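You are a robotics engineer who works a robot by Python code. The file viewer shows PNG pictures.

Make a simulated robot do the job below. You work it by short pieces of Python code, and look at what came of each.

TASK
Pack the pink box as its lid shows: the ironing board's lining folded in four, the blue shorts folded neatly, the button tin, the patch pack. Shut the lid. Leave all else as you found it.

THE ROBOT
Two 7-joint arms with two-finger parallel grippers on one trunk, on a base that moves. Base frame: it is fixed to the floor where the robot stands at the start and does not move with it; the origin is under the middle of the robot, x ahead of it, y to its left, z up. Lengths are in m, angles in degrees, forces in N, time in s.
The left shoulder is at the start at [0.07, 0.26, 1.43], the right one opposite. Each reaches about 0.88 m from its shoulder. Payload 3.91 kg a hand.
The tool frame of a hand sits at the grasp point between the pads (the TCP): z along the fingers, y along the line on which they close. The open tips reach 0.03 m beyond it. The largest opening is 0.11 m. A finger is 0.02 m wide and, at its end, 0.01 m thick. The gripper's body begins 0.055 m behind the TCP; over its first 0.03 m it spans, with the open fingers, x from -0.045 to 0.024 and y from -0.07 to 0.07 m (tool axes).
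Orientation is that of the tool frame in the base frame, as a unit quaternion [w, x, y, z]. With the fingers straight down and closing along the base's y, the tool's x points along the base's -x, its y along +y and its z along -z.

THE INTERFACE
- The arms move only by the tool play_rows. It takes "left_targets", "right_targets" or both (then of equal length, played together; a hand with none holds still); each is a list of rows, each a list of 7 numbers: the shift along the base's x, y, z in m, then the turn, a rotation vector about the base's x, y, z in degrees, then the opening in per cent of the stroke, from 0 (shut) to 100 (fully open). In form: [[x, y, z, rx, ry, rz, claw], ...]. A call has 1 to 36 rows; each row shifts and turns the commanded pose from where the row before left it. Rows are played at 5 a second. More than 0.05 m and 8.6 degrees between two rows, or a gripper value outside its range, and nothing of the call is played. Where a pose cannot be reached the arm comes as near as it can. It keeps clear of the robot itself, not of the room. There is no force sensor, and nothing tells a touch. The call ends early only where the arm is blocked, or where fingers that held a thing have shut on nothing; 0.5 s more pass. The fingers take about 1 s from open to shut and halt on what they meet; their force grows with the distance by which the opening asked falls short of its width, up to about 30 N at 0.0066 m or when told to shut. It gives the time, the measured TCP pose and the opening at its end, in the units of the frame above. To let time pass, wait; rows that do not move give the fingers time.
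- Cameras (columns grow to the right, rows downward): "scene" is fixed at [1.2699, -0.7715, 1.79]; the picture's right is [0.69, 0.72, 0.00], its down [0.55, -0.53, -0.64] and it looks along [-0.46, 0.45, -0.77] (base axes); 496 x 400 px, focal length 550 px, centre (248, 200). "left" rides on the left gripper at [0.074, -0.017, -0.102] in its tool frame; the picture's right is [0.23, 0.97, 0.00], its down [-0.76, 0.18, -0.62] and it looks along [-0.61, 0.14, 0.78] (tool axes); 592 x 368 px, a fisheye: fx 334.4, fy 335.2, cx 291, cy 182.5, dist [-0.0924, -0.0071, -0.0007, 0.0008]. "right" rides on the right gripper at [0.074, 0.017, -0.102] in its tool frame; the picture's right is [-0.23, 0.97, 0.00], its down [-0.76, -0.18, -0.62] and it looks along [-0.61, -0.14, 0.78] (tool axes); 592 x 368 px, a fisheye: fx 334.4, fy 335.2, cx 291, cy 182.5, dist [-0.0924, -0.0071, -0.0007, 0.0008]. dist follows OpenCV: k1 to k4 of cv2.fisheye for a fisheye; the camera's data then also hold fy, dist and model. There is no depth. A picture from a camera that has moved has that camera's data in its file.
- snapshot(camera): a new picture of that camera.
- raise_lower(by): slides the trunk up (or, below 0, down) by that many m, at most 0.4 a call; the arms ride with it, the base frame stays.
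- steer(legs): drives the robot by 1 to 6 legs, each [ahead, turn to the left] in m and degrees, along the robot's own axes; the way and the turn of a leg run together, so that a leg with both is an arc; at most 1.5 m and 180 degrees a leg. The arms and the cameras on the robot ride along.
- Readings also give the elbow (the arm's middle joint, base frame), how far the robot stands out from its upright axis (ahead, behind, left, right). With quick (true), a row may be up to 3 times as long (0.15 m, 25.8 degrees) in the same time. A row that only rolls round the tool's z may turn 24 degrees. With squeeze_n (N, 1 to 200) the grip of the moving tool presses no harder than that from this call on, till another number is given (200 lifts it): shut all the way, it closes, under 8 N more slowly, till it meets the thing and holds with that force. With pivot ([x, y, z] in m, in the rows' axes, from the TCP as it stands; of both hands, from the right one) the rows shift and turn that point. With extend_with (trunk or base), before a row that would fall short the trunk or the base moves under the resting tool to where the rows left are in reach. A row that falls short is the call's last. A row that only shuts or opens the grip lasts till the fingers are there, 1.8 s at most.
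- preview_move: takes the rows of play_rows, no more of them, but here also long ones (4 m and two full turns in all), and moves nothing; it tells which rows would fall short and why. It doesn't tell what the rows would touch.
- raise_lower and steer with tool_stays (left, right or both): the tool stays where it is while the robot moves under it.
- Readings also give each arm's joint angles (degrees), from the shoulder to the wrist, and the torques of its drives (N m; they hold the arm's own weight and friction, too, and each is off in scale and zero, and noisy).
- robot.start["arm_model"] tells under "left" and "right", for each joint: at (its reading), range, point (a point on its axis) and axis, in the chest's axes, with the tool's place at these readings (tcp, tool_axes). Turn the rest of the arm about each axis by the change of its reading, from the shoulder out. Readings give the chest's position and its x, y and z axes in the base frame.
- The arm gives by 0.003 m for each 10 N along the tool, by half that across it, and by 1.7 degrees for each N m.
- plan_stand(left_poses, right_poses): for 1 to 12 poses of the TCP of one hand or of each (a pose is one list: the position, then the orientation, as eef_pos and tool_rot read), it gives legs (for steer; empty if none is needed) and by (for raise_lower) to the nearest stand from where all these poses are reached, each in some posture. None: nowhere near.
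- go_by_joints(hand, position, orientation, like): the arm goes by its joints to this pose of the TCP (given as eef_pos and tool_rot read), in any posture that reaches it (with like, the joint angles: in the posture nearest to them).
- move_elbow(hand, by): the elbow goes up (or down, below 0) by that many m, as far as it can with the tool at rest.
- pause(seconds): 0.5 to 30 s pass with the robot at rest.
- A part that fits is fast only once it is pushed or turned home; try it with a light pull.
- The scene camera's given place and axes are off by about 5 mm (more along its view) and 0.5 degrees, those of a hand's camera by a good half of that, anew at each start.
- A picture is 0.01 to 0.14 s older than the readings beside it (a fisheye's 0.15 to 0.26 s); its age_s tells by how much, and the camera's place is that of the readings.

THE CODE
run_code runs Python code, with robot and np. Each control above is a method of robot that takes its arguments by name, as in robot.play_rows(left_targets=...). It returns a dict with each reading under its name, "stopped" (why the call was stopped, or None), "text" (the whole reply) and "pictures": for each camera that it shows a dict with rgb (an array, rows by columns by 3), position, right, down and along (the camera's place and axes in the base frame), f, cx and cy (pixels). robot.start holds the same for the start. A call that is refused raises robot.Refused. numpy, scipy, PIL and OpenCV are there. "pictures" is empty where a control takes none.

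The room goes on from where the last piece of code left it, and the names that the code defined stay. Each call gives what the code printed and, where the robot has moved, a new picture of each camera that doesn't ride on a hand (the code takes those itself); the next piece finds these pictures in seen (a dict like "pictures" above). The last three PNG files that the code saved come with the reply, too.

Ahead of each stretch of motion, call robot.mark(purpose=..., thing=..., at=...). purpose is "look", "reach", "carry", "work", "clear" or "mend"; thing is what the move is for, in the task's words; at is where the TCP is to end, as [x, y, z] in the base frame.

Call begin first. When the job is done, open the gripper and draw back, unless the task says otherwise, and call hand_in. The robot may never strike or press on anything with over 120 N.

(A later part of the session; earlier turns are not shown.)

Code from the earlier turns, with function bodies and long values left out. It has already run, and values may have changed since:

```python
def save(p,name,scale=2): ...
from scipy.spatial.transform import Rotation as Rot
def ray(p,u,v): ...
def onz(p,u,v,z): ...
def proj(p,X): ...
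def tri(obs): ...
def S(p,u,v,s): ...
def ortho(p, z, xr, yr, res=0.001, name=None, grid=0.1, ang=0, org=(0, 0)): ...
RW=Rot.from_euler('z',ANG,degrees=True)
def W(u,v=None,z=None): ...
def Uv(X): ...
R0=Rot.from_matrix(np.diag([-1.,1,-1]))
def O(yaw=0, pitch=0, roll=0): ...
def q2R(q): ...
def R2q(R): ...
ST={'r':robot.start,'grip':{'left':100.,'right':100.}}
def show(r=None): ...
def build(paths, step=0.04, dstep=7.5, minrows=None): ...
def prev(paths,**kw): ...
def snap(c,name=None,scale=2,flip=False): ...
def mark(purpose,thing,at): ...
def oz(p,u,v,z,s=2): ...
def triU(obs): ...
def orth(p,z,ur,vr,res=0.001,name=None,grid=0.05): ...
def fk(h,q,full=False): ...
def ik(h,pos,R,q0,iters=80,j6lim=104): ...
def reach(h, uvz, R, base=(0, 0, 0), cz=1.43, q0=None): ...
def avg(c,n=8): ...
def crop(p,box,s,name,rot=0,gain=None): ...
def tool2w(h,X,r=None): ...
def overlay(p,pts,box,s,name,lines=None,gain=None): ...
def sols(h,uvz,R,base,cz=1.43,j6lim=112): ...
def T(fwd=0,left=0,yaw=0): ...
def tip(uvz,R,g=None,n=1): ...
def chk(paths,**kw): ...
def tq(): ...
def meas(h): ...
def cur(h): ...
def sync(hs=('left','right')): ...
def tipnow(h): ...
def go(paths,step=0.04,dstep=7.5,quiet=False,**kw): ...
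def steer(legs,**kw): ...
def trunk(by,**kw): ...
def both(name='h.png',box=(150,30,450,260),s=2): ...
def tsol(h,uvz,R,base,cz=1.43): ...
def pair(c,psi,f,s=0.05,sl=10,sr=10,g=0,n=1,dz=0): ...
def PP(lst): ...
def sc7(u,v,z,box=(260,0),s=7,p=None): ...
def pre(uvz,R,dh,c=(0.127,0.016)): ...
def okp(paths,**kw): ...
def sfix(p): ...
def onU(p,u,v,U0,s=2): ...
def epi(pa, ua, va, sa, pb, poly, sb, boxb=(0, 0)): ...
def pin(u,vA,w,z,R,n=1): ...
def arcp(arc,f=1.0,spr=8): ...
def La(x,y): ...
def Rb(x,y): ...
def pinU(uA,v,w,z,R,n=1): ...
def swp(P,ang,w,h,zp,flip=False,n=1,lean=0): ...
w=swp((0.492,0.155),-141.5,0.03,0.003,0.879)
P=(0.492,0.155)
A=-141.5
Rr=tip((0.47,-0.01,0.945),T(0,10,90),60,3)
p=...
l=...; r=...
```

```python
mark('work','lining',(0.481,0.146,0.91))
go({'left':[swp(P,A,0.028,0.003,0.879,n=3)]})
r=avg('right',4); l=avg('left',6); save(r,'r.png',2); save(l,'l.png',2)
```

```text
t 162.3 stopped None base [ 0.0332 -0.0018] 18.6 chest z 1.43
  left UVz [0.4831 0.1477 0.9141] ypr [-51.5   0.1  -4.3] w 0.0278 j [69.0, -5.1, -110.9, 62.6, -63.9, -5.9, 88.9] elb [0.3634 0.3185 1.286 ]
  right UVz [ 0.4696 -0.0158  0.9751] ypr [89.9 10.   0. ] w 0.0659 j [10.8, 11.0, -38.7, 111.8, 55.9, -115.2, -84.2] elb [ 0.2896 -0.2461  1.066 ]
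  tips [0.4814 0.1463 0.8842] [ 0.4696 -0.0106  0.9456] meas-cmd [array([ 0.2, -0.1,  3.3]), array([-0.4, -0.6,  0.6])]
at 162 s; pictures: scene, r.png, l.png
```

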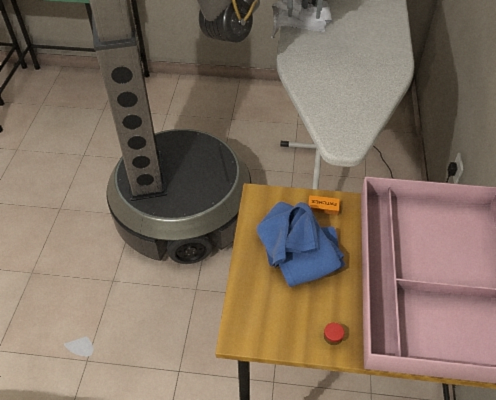

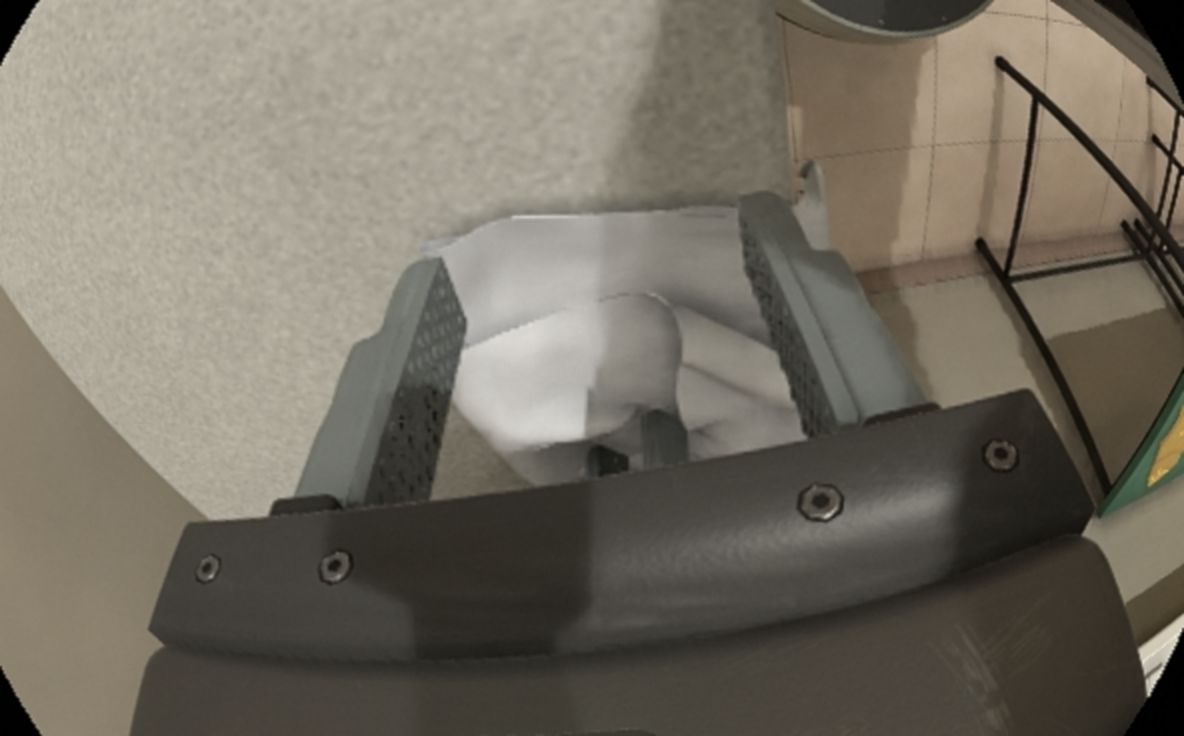

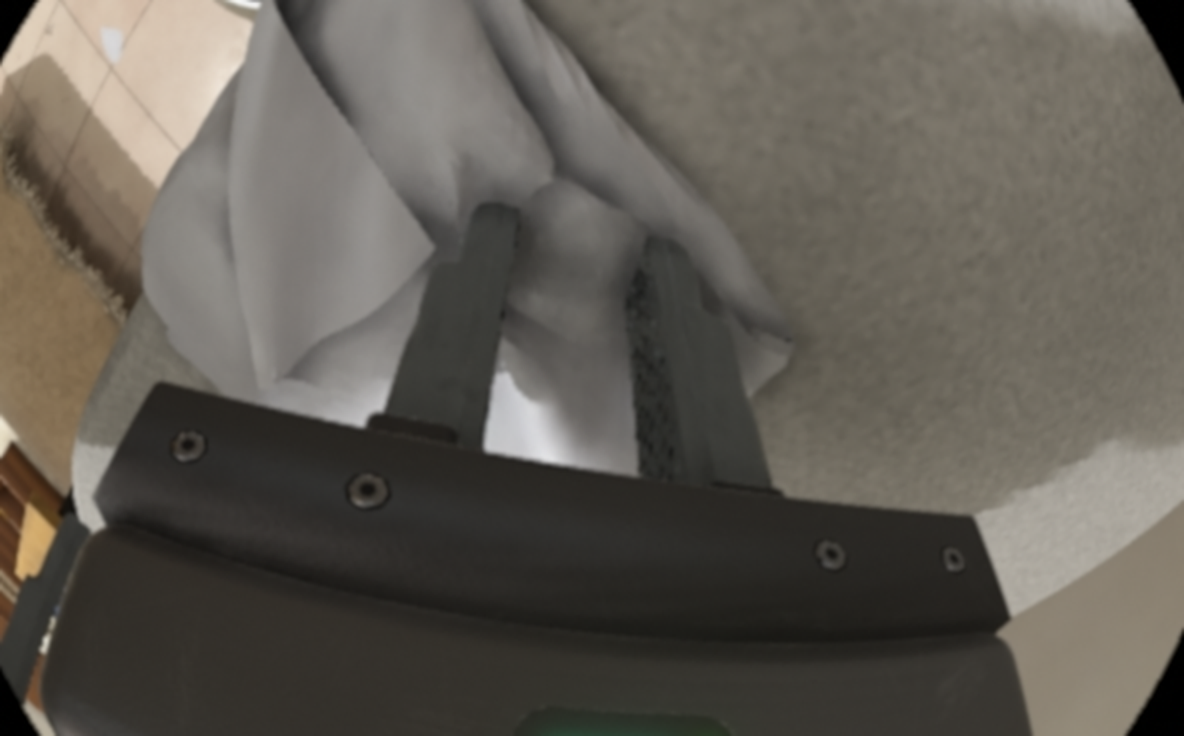

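```python
go({'left':[swp(P,A,0.05,0.004,0.8805,n=3),swp(P,A,0.08,0.004,0.8805,n=3),swp(P,A,0.109,0.004,0.8805,n=3)]})
r=avg('right',4); l=avg('left',6); save(r,'r.png',2); save(l,'l.png',2)
```

```text
t 164.7 stopped None base [ 0.0332 -0.0018] 18.6 chest z 1.4306
  left UVz [0.4515 0.1229 0.9143] ypr [-51.5   0.1  -1.4] w 0.1092 j [68.4, -5.5, -111.8, 72.5, -64.7, -13.5, 98.4] elb [0.3622 0.3155 1.282 ]
  right UVz [ 0.4708 -0.0153  0.9747] ypr [89.9 10.   0.1] w 0.0659 j [10.7, 10.9, -38.7, 111.8, 55.9, -115.1, -84.3] elb [ 0.2896 -0.2461  1.067 ]
  tips [0.451  0.1224 0.8843] [ 0.4707 -0.0101  0.9452] meas-cmd [array([1.3, 1.2, 1.6]), array([ 0.8, -0.1,  0.2])]
at 165 s; pictures: scene, r.png, l.png
```

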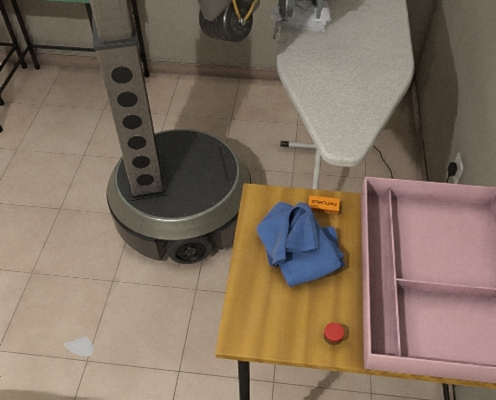

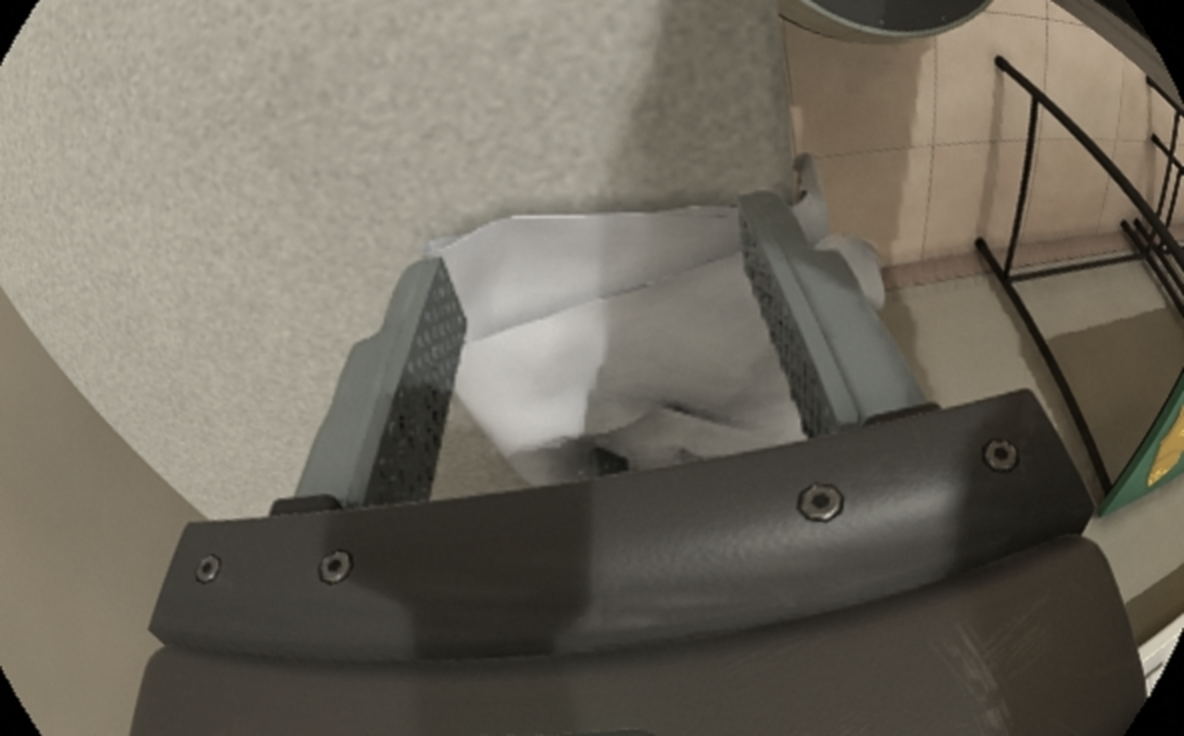

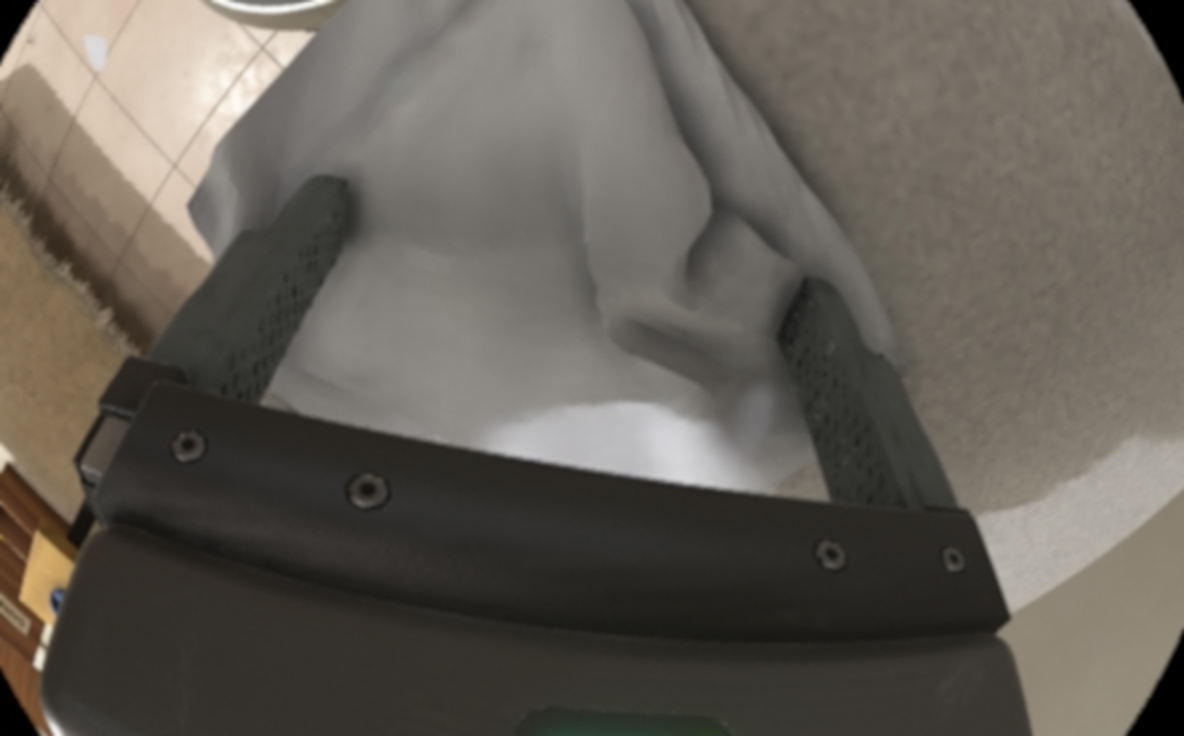

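```python
mark('clear','lining',(0.43,0.19,0.99))
p={'left':[swp(P,A,0.109,0.004,0.905,n=2),tip((0.43,0.19,0.96),T(10,-8,-85),80,4)]}
if chk(p): go(p)
r=avg('right',4); l=avg('left',6); save(r,'r.png',2); save(l,'l.png',2)
def psol(c,psi,f,s,sl,sr,base,cz):
    a,b=pair(c,psi,f,s,sl,sr)
    for h,w in(('left',a),('right',b)):
        so=sols(h,w[0],w[1],base,cz); print(h,len(so),so[:1],so[-1:])
for base in [(-0.18,0.05,6),(-0.12,0.05,6),(-0.25,0.05,6)]:
    for cz in (1.43,1.25):
        print(base,cz); psol((0.392,0.115,0.885),0,85,0.045,13,13,base,cz)
```

```text
7 rows: every row is in reach
t 167.9 stopped None base [ 0.0332 -0.0018] 18.6 chest z 1.4288
  left UVz [0.4257 0.1947 0.9884] ypr [-86.3   8.9   9.3] w 0.0877 j [78.3, 14.4, -113.6, 105.7, -55.2, -24.3, 71.3] elb [0.3392 0.4461 1.341 ]
  right UVz [ 0.4707 -0.0155  0.9747] ypr [89.9 10.   0.1] w 0.0659 j [10.9, 11.1, -38.8, 112.1, 55.8, -115.4, -83.9] elb [ 0.2904 -0.2467  1.065 ]
  tips [0.4309 0.1905 0.9592] [ 0.4707 -0.0103  0.9452] meas-cmd [array([ 0.9,  0.5, -0.9]), array([ 0.7, -0.3,  0.2])]
(-0.18, 0.05, 6) 1.43
left 8 [([3, -5, -18, 62, 0, 19, -93], [-0.08, 0.28, 1.06])] [([38, 4, -136, 43, 69, -37, -8], [0.08, 0.34, 1.12])]
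right 7 [([3, -9, -29, 58, 24, 20, -85], [-0.04, -0.12, 1.06])] [([38, -4, -147, 39, 69, -60, -3], [0.12, -0.14, 1.12])]
(-0.18, 0.05, 6) 1.25
left 8 [([-6, -18, -2, 102, -17, -17, -104], [-0.13, 0.2, 0.89])] [([79, -6, -147, 97, -70, -104, 124], [0.23, 0.3, 1.16])]
right 7 [([-7, -16, -20, 101, 13, -11, -108], [-0.11, -0.09, 0.89])] [([81, -5, -147, 101, -18, -104, 75], [0.28, -0.11, 1.16])]
(-0.12, 0.05, 6) 1.43
left 8 [([-7, -9, -8, 71, -12, 17, -103], [-0.09, 0.25, 1.06])] [([37, 4, -147, 51, 82, -46, -17], [0.13, 0.35, 1.11])]
right 7 [([-8, -13, -20, 68, 13, 23, -97], [-0.05, -0.11, 1.06])] [([33, -4, -147, 42, 84, -61, -19], [0.15, -0.14, 1.1])]
(-0.12, 0.05, 6) 1.25
left 5 [([-15, -22, 2, 111, -25, -17, -106], [-0.12, 0.17, 0.9])] [([25, 24, -90, 108, 65, -26, -73], [0.06, 0.46, 0.93])]
right 4 [([13, 10, -76, 104, 70, -21, -90], [0.07, -0.23, 0.88])] [([-19, -23, -15, 108, 3, -8, -115], [-0.12, -0.06, 0.91])]
(-0.25, 0.05, 6) 1.43
left 8 [([17, -5, -28, 44, 10, 23, -80], [-0.07, 0.28, 1.08])] [([34, -4, -119, 16, 54, -16, 2], [-0.01, 0.28, 1.11])]
right 8 [([17, -10, -35, 39, 31, 21, -71], [-0.03, -0.11, 1.08])] [([42, -6, -147, 29, 48, -56, 19], [0.07, -0.12, 1.13])]
(-0.25, 0.05, 6) 1.25
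left 7 [([8, -4, -21, 91, 2, -15, -90], [-0.12, 0.29, 0.88])] [([69, 9, -146, 82, 73, -57, -17], [0.13, 0.39, 1.09])]
right 8 [([11, -2, -38, 90, 32, -15, -89], [-0.06, -0.16, 0.88])] [([82, -8, -147, 89, -41, -91, 98], [0.2, -0.1, 1.18])]
at 168 s; pictures: scene, r.png, l.png
```

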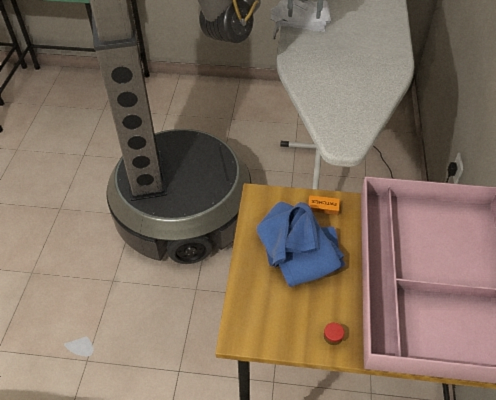

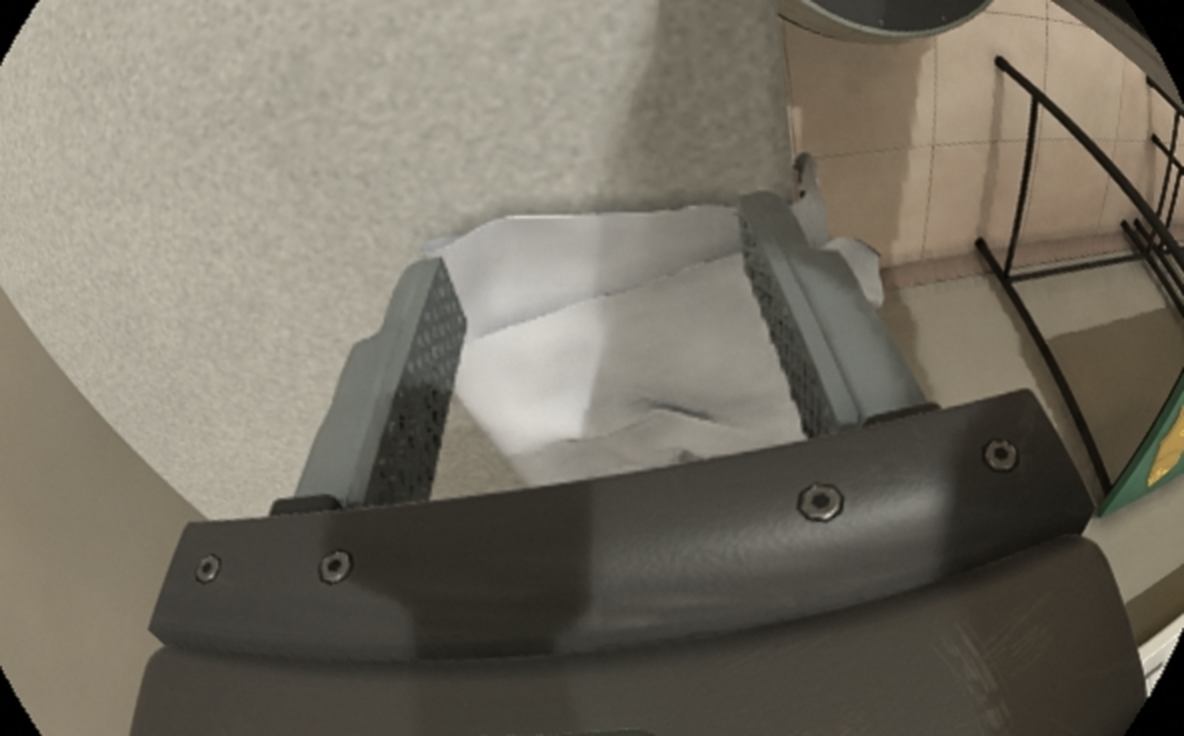

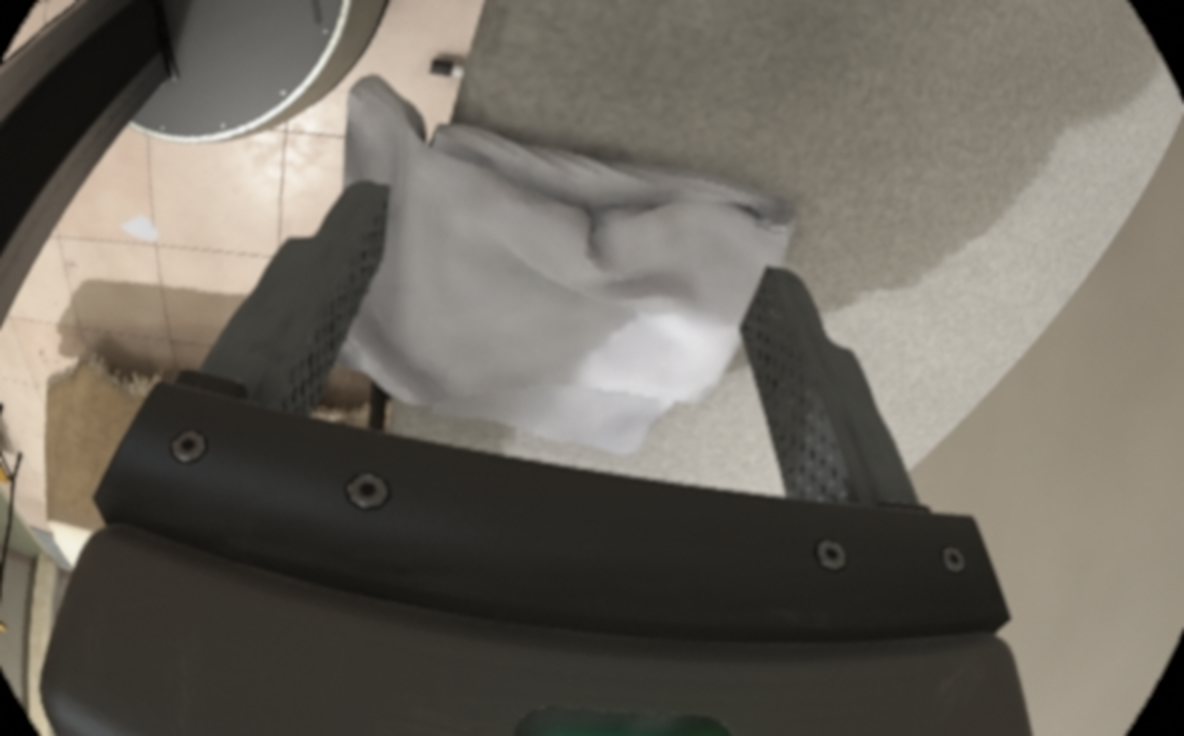

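```python
def simlegs(b,legs):
    u,v,h=b
    for d,t in legs:
        n=50
        for i in range(n):
            hh=np.radians(h+t*(i+0.5)/n); u+=d/n*np.cos(hh); v+=d/n*np.sin(hh)
        h+=t
    return np.round([u,v,h],3)
b0=(0.0332,-0.0018,18.6)
for legs in ([[-0.2,-12]],[[0,-40],[-0.2,28]],[[-0.03,-40],[-0.17,28]]): print(legs,simlegs(b0,legs))
for base in [(-0.16,-0.04,14),(-0.16,-0.04,20),(-0.16,0.02,7)]:
    print(base); psol((0.392,0.115,0.885),0,80,0.045,13,13,base,1.43)
print(ST['r']['text'])
```

```text
[[-0.2, -12]] [-0.162 -0.045  6.6  ]
[[0, -40], [-0.2, 28]] [-0.163  0.024  6.6  ]
[[-0.03, -40], [-0.17, 28]] [-0.163  0.021  6.6  ]
(-0.16, -0.04, 14)
left 8 [([3, -4, -8, 66, -18, 8, -97], [-0.1, 0.21, 1.06])] [([35, 15, -111, 58, 55, -14, -23], [0.03, 0.35, 1.12])]
right 7 [([5, -13, -37, 56, 41, 13, -79], [-0.0, -0.16, 1.07])] [([41, -7, -146, 45, 64, -73, -2], [0.17, -0.16, 1.13])]
(-0.16, -0.04, 20)
left 8 [([7, -7, -8, 59, -22, 8, -102], [-0.09, 0.2, 1.06])] [([35, 10, -107, 52, 49, -8, -24], [0.0, 0.33, 1.11])]
right 8 [([4, -8, -40, 60, 48, 8, -74], [0.01, -0.17, 1.06])] [([55, -8, -147, 65, -25, -94, 86], [0.25, -0.1, 1.2])]
(-0.16, 0.02, 7)
left 8 [([-2, -6, -9, 71, -11, 9, -98], [-0.1, 0.25, 1.05])] [([39, 12, -129, 58, 68, -33, -17], [0.09, 0.37, 1.13])]
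right 7 [([0, -13, -26, 63, 23, 14, -91], [-0.05, -0.13, 1.06])] [([41, -5, -147, 48, 69, -66, -6], [0.16, -0.15, 1.13])]
time: 167.9
left_eef_pos: [0.2039, 0.4214, 0.9884]
left_tool_rot: [0.103, 0.388, 0.915, 0.044]
left_width: 0.0877
left_joint angles: [78.3, 14.4, -113.6, 105.7, -55.2, -24.3, 71.3]
left_joint torques: [18.74, 0.31, 6.52, 1.76, 0.6, -0.23, 0.29]
left_elbow: [-0.023, 0.56, 1.341]
right_eef_pos: [0.3726, 0.2881, 0.9747]
right_tool_rot: [-0.036, 0.901, -0.425, -0.079]
right_width: 0.0659
right_joint angles: [10.9, 11.1, -38.8, 112.1, 55.8, -115.4, -83.9]
right_joint torques: [11.45, -1.08, 1.07, 6.66, -0.26, -0.18, -0.08]
right_elbow: [0.381, -0.005, 1.065]
left joints allow a turn about the tool's z of: [250.0, -110.0]
trunk travel left (down, up): [-0.94, 0.0]
robot x, y, heading: [0.0267, 0.0198, 58.2]
stands out: [0.5, 0.28, 0.39, 0.38]
chest position: [0.0277, 0.02, 1.4288]
chest axes: [[0.5249, 0.8512, -0.0002], [-0.8512, 0.5249, 0.0001], [0.0002, 0.0001, 1.0]]
at 168 s; pictures: none, as the robot has not moved
```

```python
def psol(c,psi,f,s,sl,sr,base,cz):
    a,b=pair(c,psi,f,s,sl,sr)
    for h,w in(('left',a),('right',b)):
        so=sols(h,w[0],w[1],base,cz); print('  ',h,[x[0] for x in so[::2]])
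for base,cz in [((-0.15,-0.07,22),1.43),((-0.15,-0.07,22),1.33),((-0.15,-0.07,28),1.33)]:
    for sl,sr in((13,13),(3,23)):
        print(base,cz,sl,sr); psol((0.392,0.115,0.885),0,80,0.045,sl,sr,base,cz)
```

```text
(-0.15, -0.07, 22) 1.43 13 13
   left [[8, -6, -7, 59, -26, 8, -102], [10, -15, 18, 55, -43, -1, -122], [30, 13, -91, 56, 39, 2, -35], [32, 13, -96, 55, 42, 0, -31]]
   right [[6, -10, -44, 55, 54, 7, -70], [15, -5, -72, 47, 69, -13, -52], [32, -4, -127, 41, 77, -62, -22], [54, -7, -147, 64, -9, -95, 70]]
(-0.15, -0.07, 22) 1.43 3 23
   left [[5, -8, -14, 62, -9, 10, -99], [5, -19, 14, 59, -31, 4, -123], [29, 9, -95, 54, 48, -10, -35], [39, 6, -123, 50, 58, -26, -17]]
   right [[-1, -9, -28, 67, 28, 13, -84], [20, 4, -88, 54, 68, -20, -43], [-5, -22, 3, 69, -3, 16, -109], [41, -1, -147, 50, 76, -68, -9]]
(-0.15, -0.07, 22) 1.33 13 13
   left [[2, -13, 4, 84, -35, -14, -101], [10, 11, -39, 86, 0, -8, -72], [38, 23, -95, 84, 39, -16, -40], [44, 22, -108, 83, 46, -20, -33]]
   right [[4, -4, -51, 83, 60, -10, -86], [16, 2, -73, 79, 77, -24, -76], [65, 0, -135, 88, -17, -106, 67], [68, -3, -147, 89, 12, -106, 50]]
(-0.15, -0.07, 22) 1.33 3 23
   left [[-1, -15, -5, 87, -17, -12, -105], [19, 15, -66, 86, 32, -16, -64], [38, 18, -101, 83, 52, -27, -44], [55, 11, -136, 79, 68, -44, -25]]
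   right [[-7, -10, -25, 92, 24, -4, -97], [16, 10, -75, 86, 67, -23, -70], [29, 11, -100, 82, 83, -37, -61], [71, -3, -147, 92, -20, -102, 80]]
(-0.15, -0.07, 28) 1.33 13 13
   left [[13, 5, -39, 81, -6, -6, -76], [6, -23, 13, 77, -44, -20, -113], [40, 17, -96, 79, 34, -14, -38], [43, 16, -102, 78, 38, -16, -34]]
   right [[5, 1, -54, 86, 68, -13, -85], [-11, -23, -11, 92, 24, 4, -108], [66, 5, -139, 93, -4, -110, 61], [67, 3, -143, 93, 4, -110, 56]]
(-0.15, -0.07, 28) 1.33 3 23
   left [[1, -19, -5, 81, -21, -12, -110], [20, 9, -64, 81, 24, -13, -66], [40, 12, -102, 78, 47, -25, -41], [53, 8, -128, 75, 57, -38, -25]]
   right [[-8, -5, -27, 95, 31, -5, -94], [13, 14, -72, 90, 71, -22, -72], [70, 3, -147, 96, -16, -107, 78], [70, 3, -147, 96, -16, -107, 78]]
at 168 s; pictures: none, as the robot has not moved
```

```python
mark('reach','lining',(0.29,0.115,0.89))
steer([[-0.2,9]]); show(); print(tipnow('left'),tipnow('right'))
r=avg('right',4); l=avg('left',6); save(r,'r.png',2); save(l,'l.png',2)
```

```text
t 170.1 stopped None base [-0.1504 -0.0833] 27.9 chest z 1.4288
  left UVz [0.2089 0.1763 0.9881] ypr [-77.3   8.9   9.3] w 0.0877 j [78.3, 14.4, -113.6, 105.6, -55.3, -24.3, 71.4] elb [0.0826 0.4105 1.341 ]
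  right UVz [ 0.2861 -0.0239  0.9743] ypr [98.9 10.   0.1] w 0.0659 j [10.9, 11.0, -38.8, 112.0, 55.7, -115.4, -83.9] elb [ 0.1438 -0.2812  1.065 ]
t 170.1 stopped None base [-0.1504 -0.0833] 27.9 chest z 1.4288
  left UVz [0.2089 0.1763 0.9881] ypr [-77.3   8.9   9.3] w 0.0877 j [78.3, 14.4, -113.6, 105.6, -55.3, -24.3, 71.4] elb [0.0826 0.4105 1.341 ]
  right UVz [ 0.2861 -0.0239  0.9743] ypr [98.9 10.   0.1] w 0.0659 j [10.9, 11.0, -38.8, 112.0, 55.7, -115.4, -83.9] elb [ 0.1438 -0.2812  1.065 ]
[0.2147 0.1729 0.9589] [ 0.2853 -0.0187  0.9448]
at 170 s; pictures: scene, r.png, l.png
```

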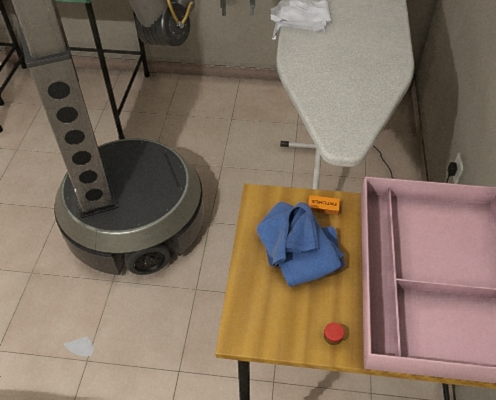

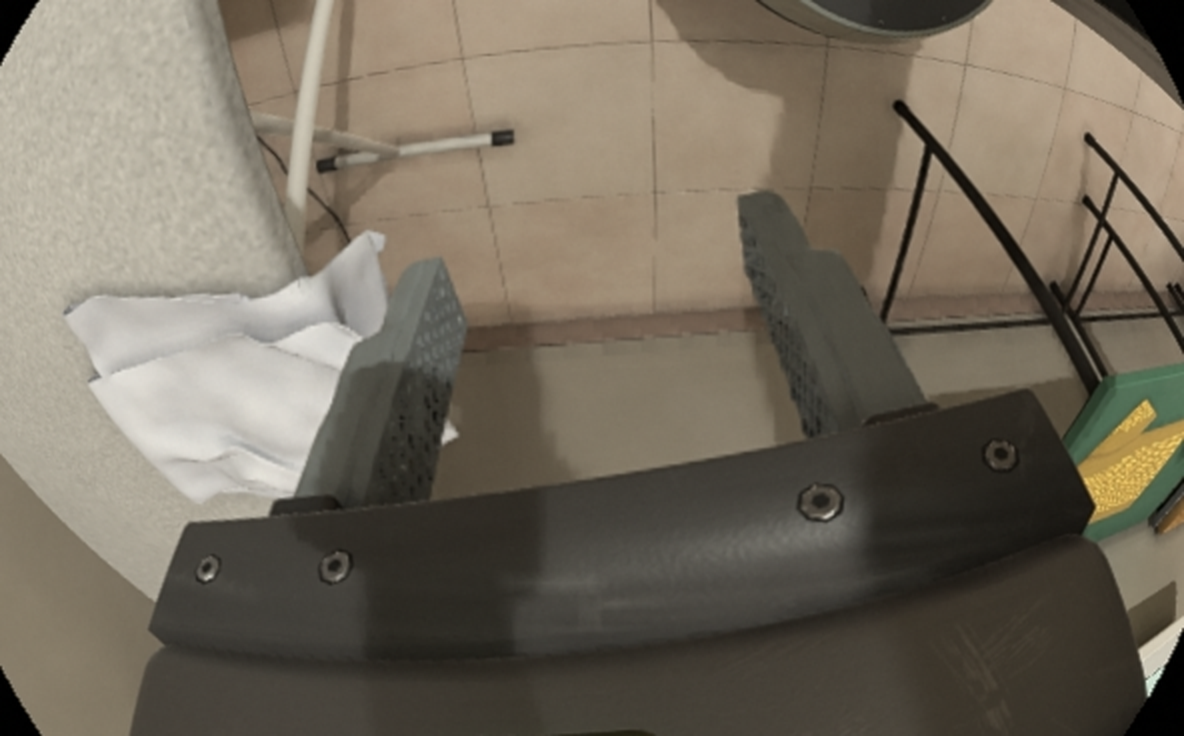

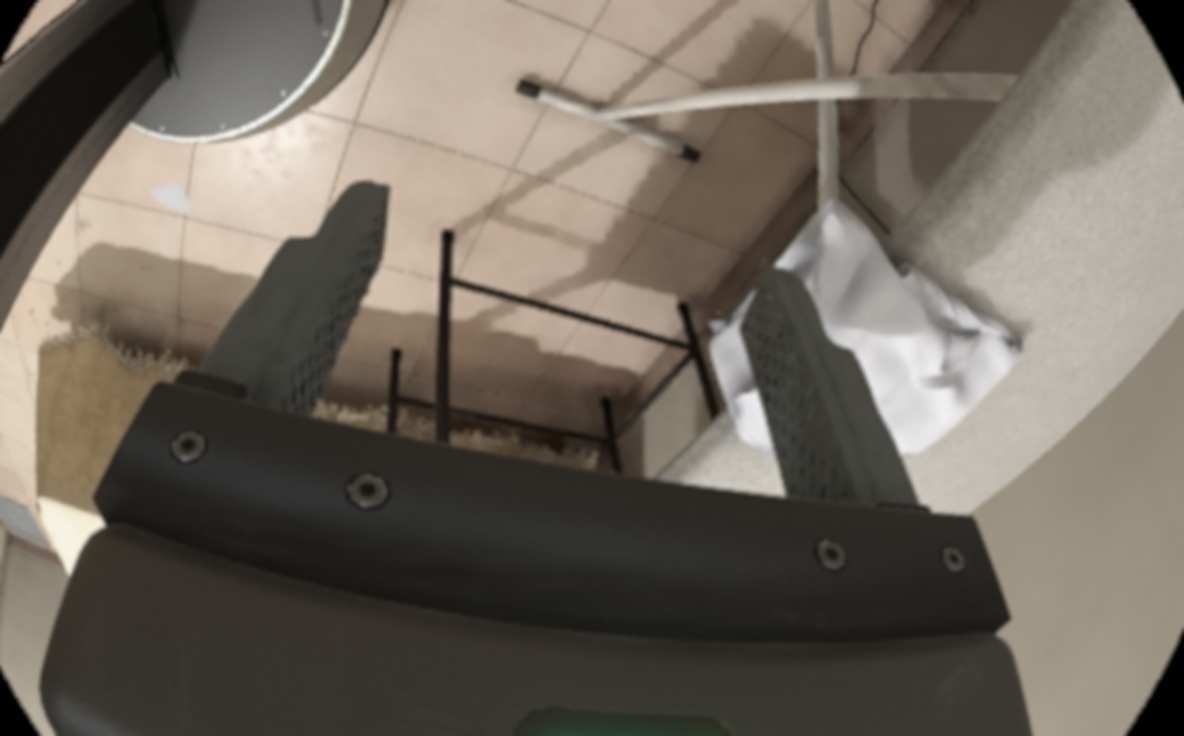

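```python
r0,l0=r,l
s=avg('scene',12); crop(s,(255,0,355,50),10,'s.png',gain=(60,250))
trunk(-0.08)
print(tipnow('left'),tipnow('right'))
p=PP([pair((0.265,0.10,0.885),0,40,0.075,6,16,70,1),pair((0.30,0.115,0.875),0,80,0.06,6,20,70,1)])
chk(p)
```

```text
t 171.6 stopped None base [-0.1504 -0.0833] 27.9 chest z 1.3487
  left UVz [0.2075 0.1757 0.9097] ypr [-77.3   9.    9.4] w 0.0877 j [78.5, 14.4, -113.6, 105.8, -55.3, -24.2, 71.5] elb [0.0826 0.4105 1.262 ]
  right UVz [ 0.2849 -0.0243  0.895 ] ypr [98.9 10.1  0. ] w 0.0659 j [10.9, 11.0, -38.8, 112.0, 55.6, -115.4, -83.8] elb [ 0.1438 -0.2812  0.985 ]
[0.2133 0.1722 0.8805] [ 0.2841 -0.0191  0.8655]
12 rows: right hand would fall short: row 12 (row 12: joint 3, 6 at its end (1 is at the shoulder); short by 0.007 m and 7.0 degrees; another posture of the arm reaches the last pose; with extend_with the robot looks for a place from which the rows are in reach)
at 172 s; pictures: scene, s.png
```

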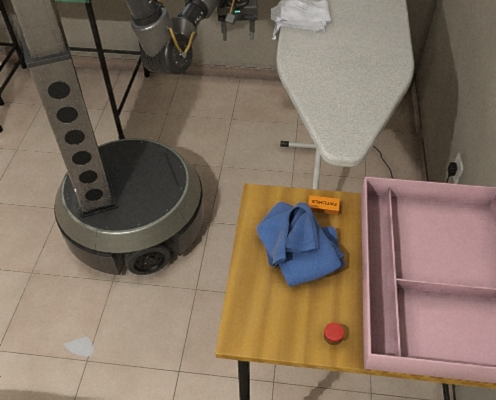

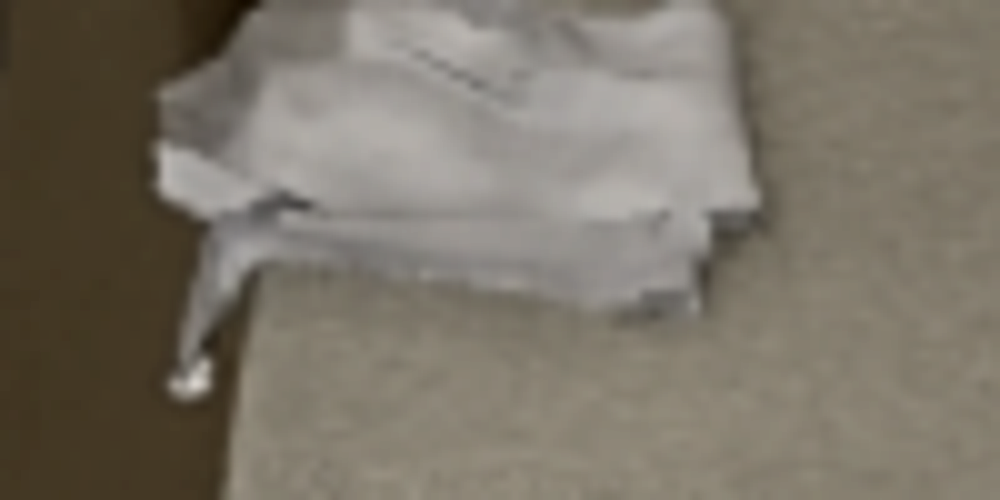

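```python
def basenow():
    r=ST['r']; x=r['robot x, y, heading']; b=Uv([x[0],x[1],0]); return (b[0],b[1],x[2]-39.6), r['chest position'][2]
print(basenow())
a,b=pair((0.30,0.115,0.875),0,80,0.06,6,20,70,1)
B,cz=basenow()
for h,w in(('left',a),('right',b)):
    for x in sols(h,w[0],w[1],B,cz): print(h,x)
```

```text
((np.float64(-0.15037607000610992), np.float64(-0.08325189228790857), 27.9), 1.3487)
left ([0, 13, -40, 92, 5, -5, -78], [-0.22, 0.25, 0.98])
left ([-7, -21, 15, 89, -45, -14, -112], [-0.16, 0.06, 0.99])
left ([-6, -23, 19, 88, -48, -16, -114], [-0.15, 0.05, 1.0])
left ([27, 24, -92, 89, 44, -14, -52], [-0.13, 0.37, 1.03])
left ([30, 24, -98, 88, 48, -15, -49], [-0.11, 0.37, 1.04])
left ([36, 23, -109, 87, 55, -19, -44], [-0.09, 0.38, 1.05])
left ([39, 22, -114, 86, 58, -22, -42], [-0.07, 0.38, 1.06])
left ([45, 19, -126, 85, 65, -27, -37], [-0.04, 0.38, 1.08])
right ([2, 5, -70, 87, 76, -11, -78], [0.05, -0.27, 0.97])
right ([-2, 4, -64, 88, 71, -8, -81], [0.03, -0.28, 0.97])
right ([-23, -22, -13, 95, 15, 11, -108], [-0.13, -0.2, 1.02])
right ([-23, -23, -12, 95, 14, 11, -108], [-0.13, -0.2, 1.02])
at 172 s; pictures: none, as the robot has not moved
```

```python
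def jpath(h,q1,n=8):
    B,cz=basenow(); Rb=RW*Rot.from_euler('z',B[2],degrees=True); q0=np.array(ST['r'][h+'_joint angles'])
    for t in np.linspace(0,1,n):
        p_,Rt=fk(h,q0+(np.array(q1)-q0)*t); tp=Uv(Rb.apply(p_+0.03*Rt[:,2])+W(B[0],B[1],cz)); print(round(t,2),np.round(tp,3),np.round(Uv(Rb.apply(Rt[:,2])),2))
jpath('right',[-2,4,-64,88,71,-8,-81])
# rows with the turn done first
for mid in [pair((0.30,0.09,0.875),0,50,0.08,6,20,70,1),pair((0.31,0.07,0.86),0,60,0.10,6,25,70,1),pair((0.31,0.07,0.84),0,60,0.10,6,10,70,1)]:
    print(okp(PP([mid,pair((0.31,0.115,0.875),0,80,0.06,6,20,70,1)])))
```

```text
0.0 [ 0.282 -0.021  0.865] [-0.03  0.17 -0.99]
0.14 [ 0.302 -0.007  0.839] [ 0.15  0.18 -0.97]
0.29 [0.319 0.004 0.821] [ 0.34  0.19 -0.92]
0.43 [0.331 0.013 0.813] [ 0.51  0.2  -0.84]
0.57 [0.337 0.022 0.815] [ 0.66  0.22 -0.71]
0.71 [0.335 0.031 0.826] [ 0.79  0.25 -0.56]
0.86 [0.323 0.04  0.845] [ 0.88  0.29 -0.38]
1.0 [0.301 0.05  0.871] [ 0.93  0.34 -0.18]
(False, 'right hand would fall short: row 11 (row 11: joint 3, 6 at its end (1 is at the shoulder); short by 0.004 m and 3.0 degrees; another posture of the arm reaches the last pose; with extend_with the robot looks for a place from which the rows are in reach)')
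(True, 'every row is in reach')
(False, 'right hand would fall short: row 12 (row 12: joint 3, 6 at its end (1 is at the shoulder); short by 0.018 m and 5.0 degrees; another posture of the arm reaches the last pose; with extend_with the robot looks for a place from which the rows are in reach)')
at 172 s; pictures: scene
```

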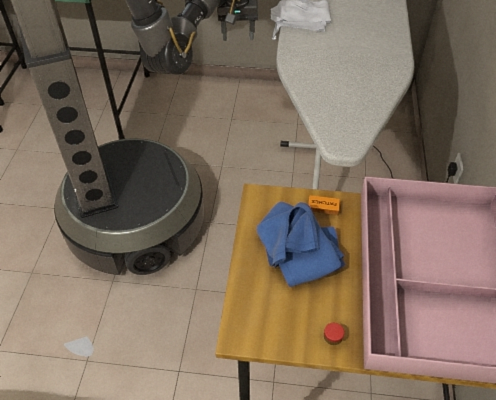

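```python
def gj(h,w,like=None):
    q=w[1].as_quat(); kw={} if like is None else dict(like=[float(x) for x in like])
    r=robot.go_by_joints(hand=h,position=[float(x) for x in W(w[0])],orientation=[float(q[3]),float(q[0]),float(q[1]),float(q[2])],**kw)
    ST['r']=r; sync(); print(r['stopped'],r['text'][:60]); return r
a,b=pair((0.28,0.11,0.875),0,80,0.07,6,20,70,1)
so=sols('right',b[0],b[1],*basenow()); print(so)
a1=pair((0.25,0.11,0.88),0,40,0.07,6,16,70,1)[0]
mark('reach','lining',(0.25,0.04,0.88))
gj('right',b,[-2,4,-64,88,71,-8,-81]); show()
mark('reach','lining',(0.25,0.18,0.88))
p={'left':[a1,a]}
if chk(p): go(p)
r=avg('right',4); l=avg('left',6); save(r,'r.png',2); save(l,'l.png',2)
```

```text
[([-1, 6, -71, 89, 77, -9, -80], [0.04, -0.29, 0.97]), ([-5, 4, -64, 91, 71, -5, -82], [0.01, -0.29, 0.97]), ([-27, -23, -12, 97, 12, 12, -109], [-0.15, -0.21, 1.03]), ([-27, -23, -12, 97, 12, 12, -109], [-0.15, -0.21, 1.03])]
None time: 174.6
left_eef_pos: [0.0481, 0.268, 0.909]
left_tool_r
t 174.6 stopped None base [-0.1504 -0.0833] 27.9 chest z 1.349
  left UVz [0.2079 0.1758 0.909 ] ypr [-77.3   9.    9.4] w 0.0877 j [78.4, 14.4, -113.6, 105.7, -55.2, -24.2, 71.4] elb [0.0826 0.4105 1.262 ]
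  right UVz [0.2521 0.0297 0.8798] ypr [109.9   3.3 -80.3] w 0.0659 j [-6.6, 4.1, -62.5, 91.5, 69.6, -4.1, -83.1] elb [ 0.0091 -0.2918  0.971 ]
11 rows: every row is in reach
t 177.3 stopped None base [-0.1504 -0.0833] 27.9 chest z 1.3492
  left UVz [0.2502 0.1833 0.8802] ypr [-96.1   1.2  80.2] w 0.0759 j [40.2, 22.7, -120.5, 88.8, 64.0, -22.7, -42.3] elb [-0.0698  0.3926  1.065 ]
  right UVz [0.2523 0.0298 0.8798] ypr [109.9   3.3 -80.3] w 0.0659 j [-6.5, 4.1, -62.5, 91.5, 69.6, -4.1, -83.1] elb [ 0.0098 -0.291   0.971 ]
  tips [0.2795 0.1801 0.8751] [0.28   0.0402 0.8748] meas-cmd [array([-0.5,  0.2,  0. ]), array([0.2, 0.1, 0. ])]
at 177 s; pictures: scene, r.png, l.png
```

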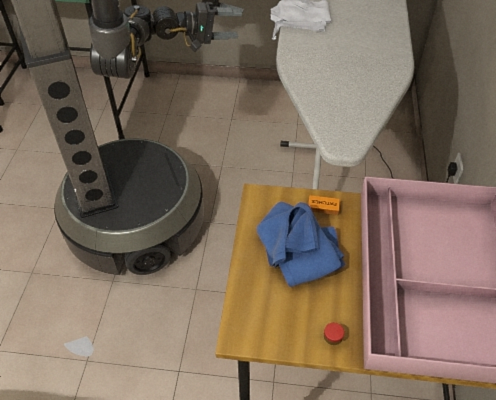

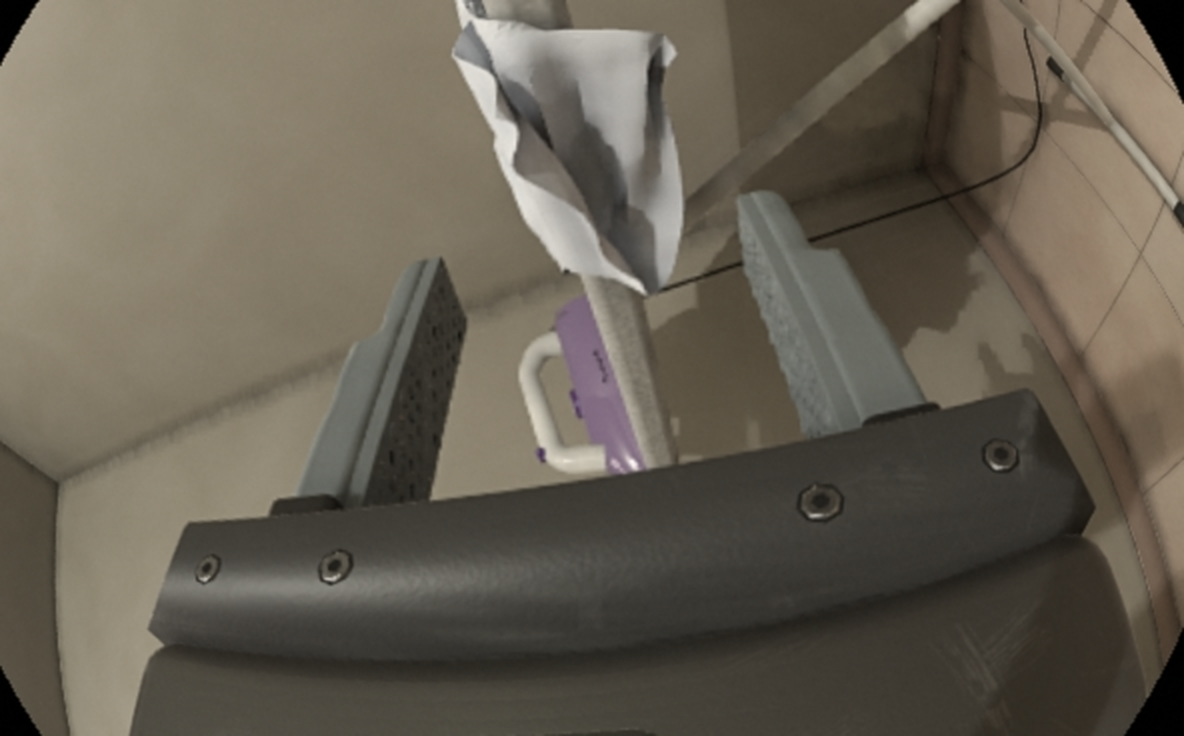

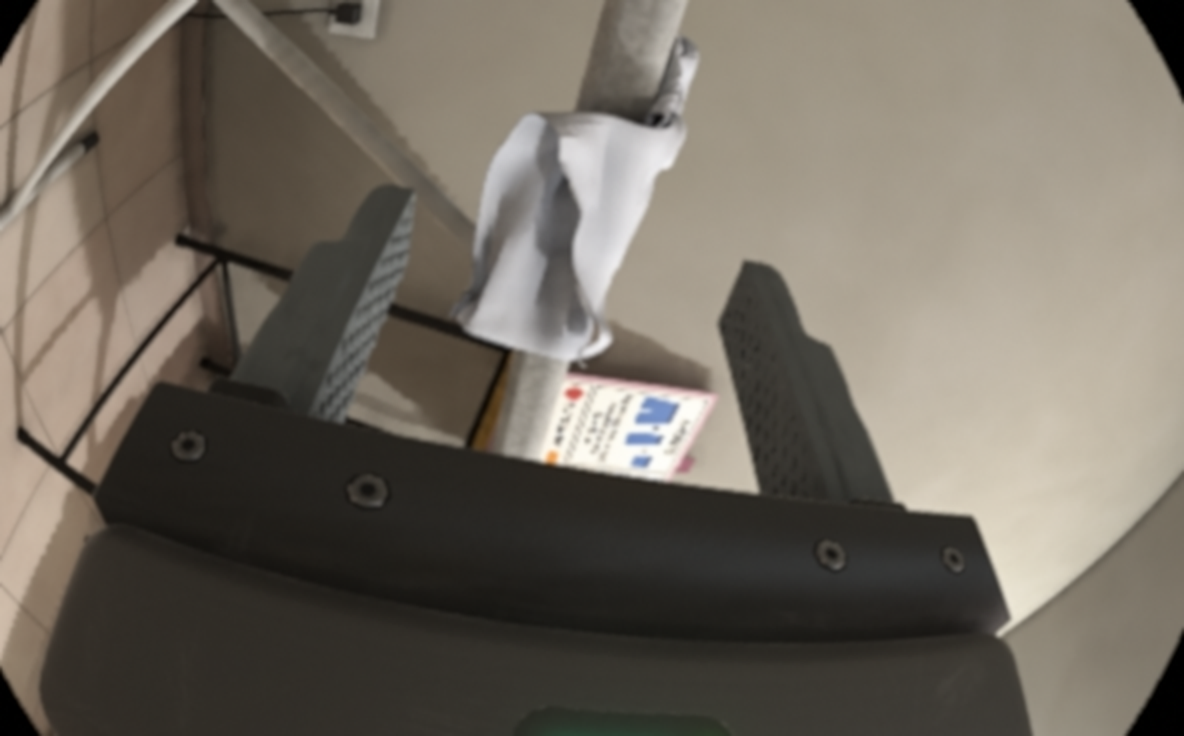

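```python
r=avg('right',8); l=avg('left',10)
crop(r,(210,0,360,160),6,'r.png',rot=-90,gain=(60,220)); crop(l,(215,10,365,195),6,'l.png',rot=90,gain=(60,235))
print('L3 corner',triU([S(r,672,52,2),S(l,455,318,2)]), triU([S(r,672,52,2),S(r0,382,238,2)]))
print('fold corner',triU([S(r,650,293,2),S(l,535,115,2)]))
print('L4 corner',triU([S(r,455,52,2),S(l,608,340,2)]))
crop(r0,(20,100,240,260),5,'s.png',gain=(90,240))
```

```text
L3 corner (array([0.3809, 0.0576, 0.8204]), [0.0023, 0.0023]) (array([0.38  , 0.0578, 0.8184]), [0.0004, 0.0004])
fold corner (array([0.366 , 0.1749, 0.846 ]), [0.0029, 0.0029])
L4 corner (array([0.4121, 0.0463, 0.8945]), [0.001, 0.001])
at 177 s; pictures: r.png, l.png, s.png
```

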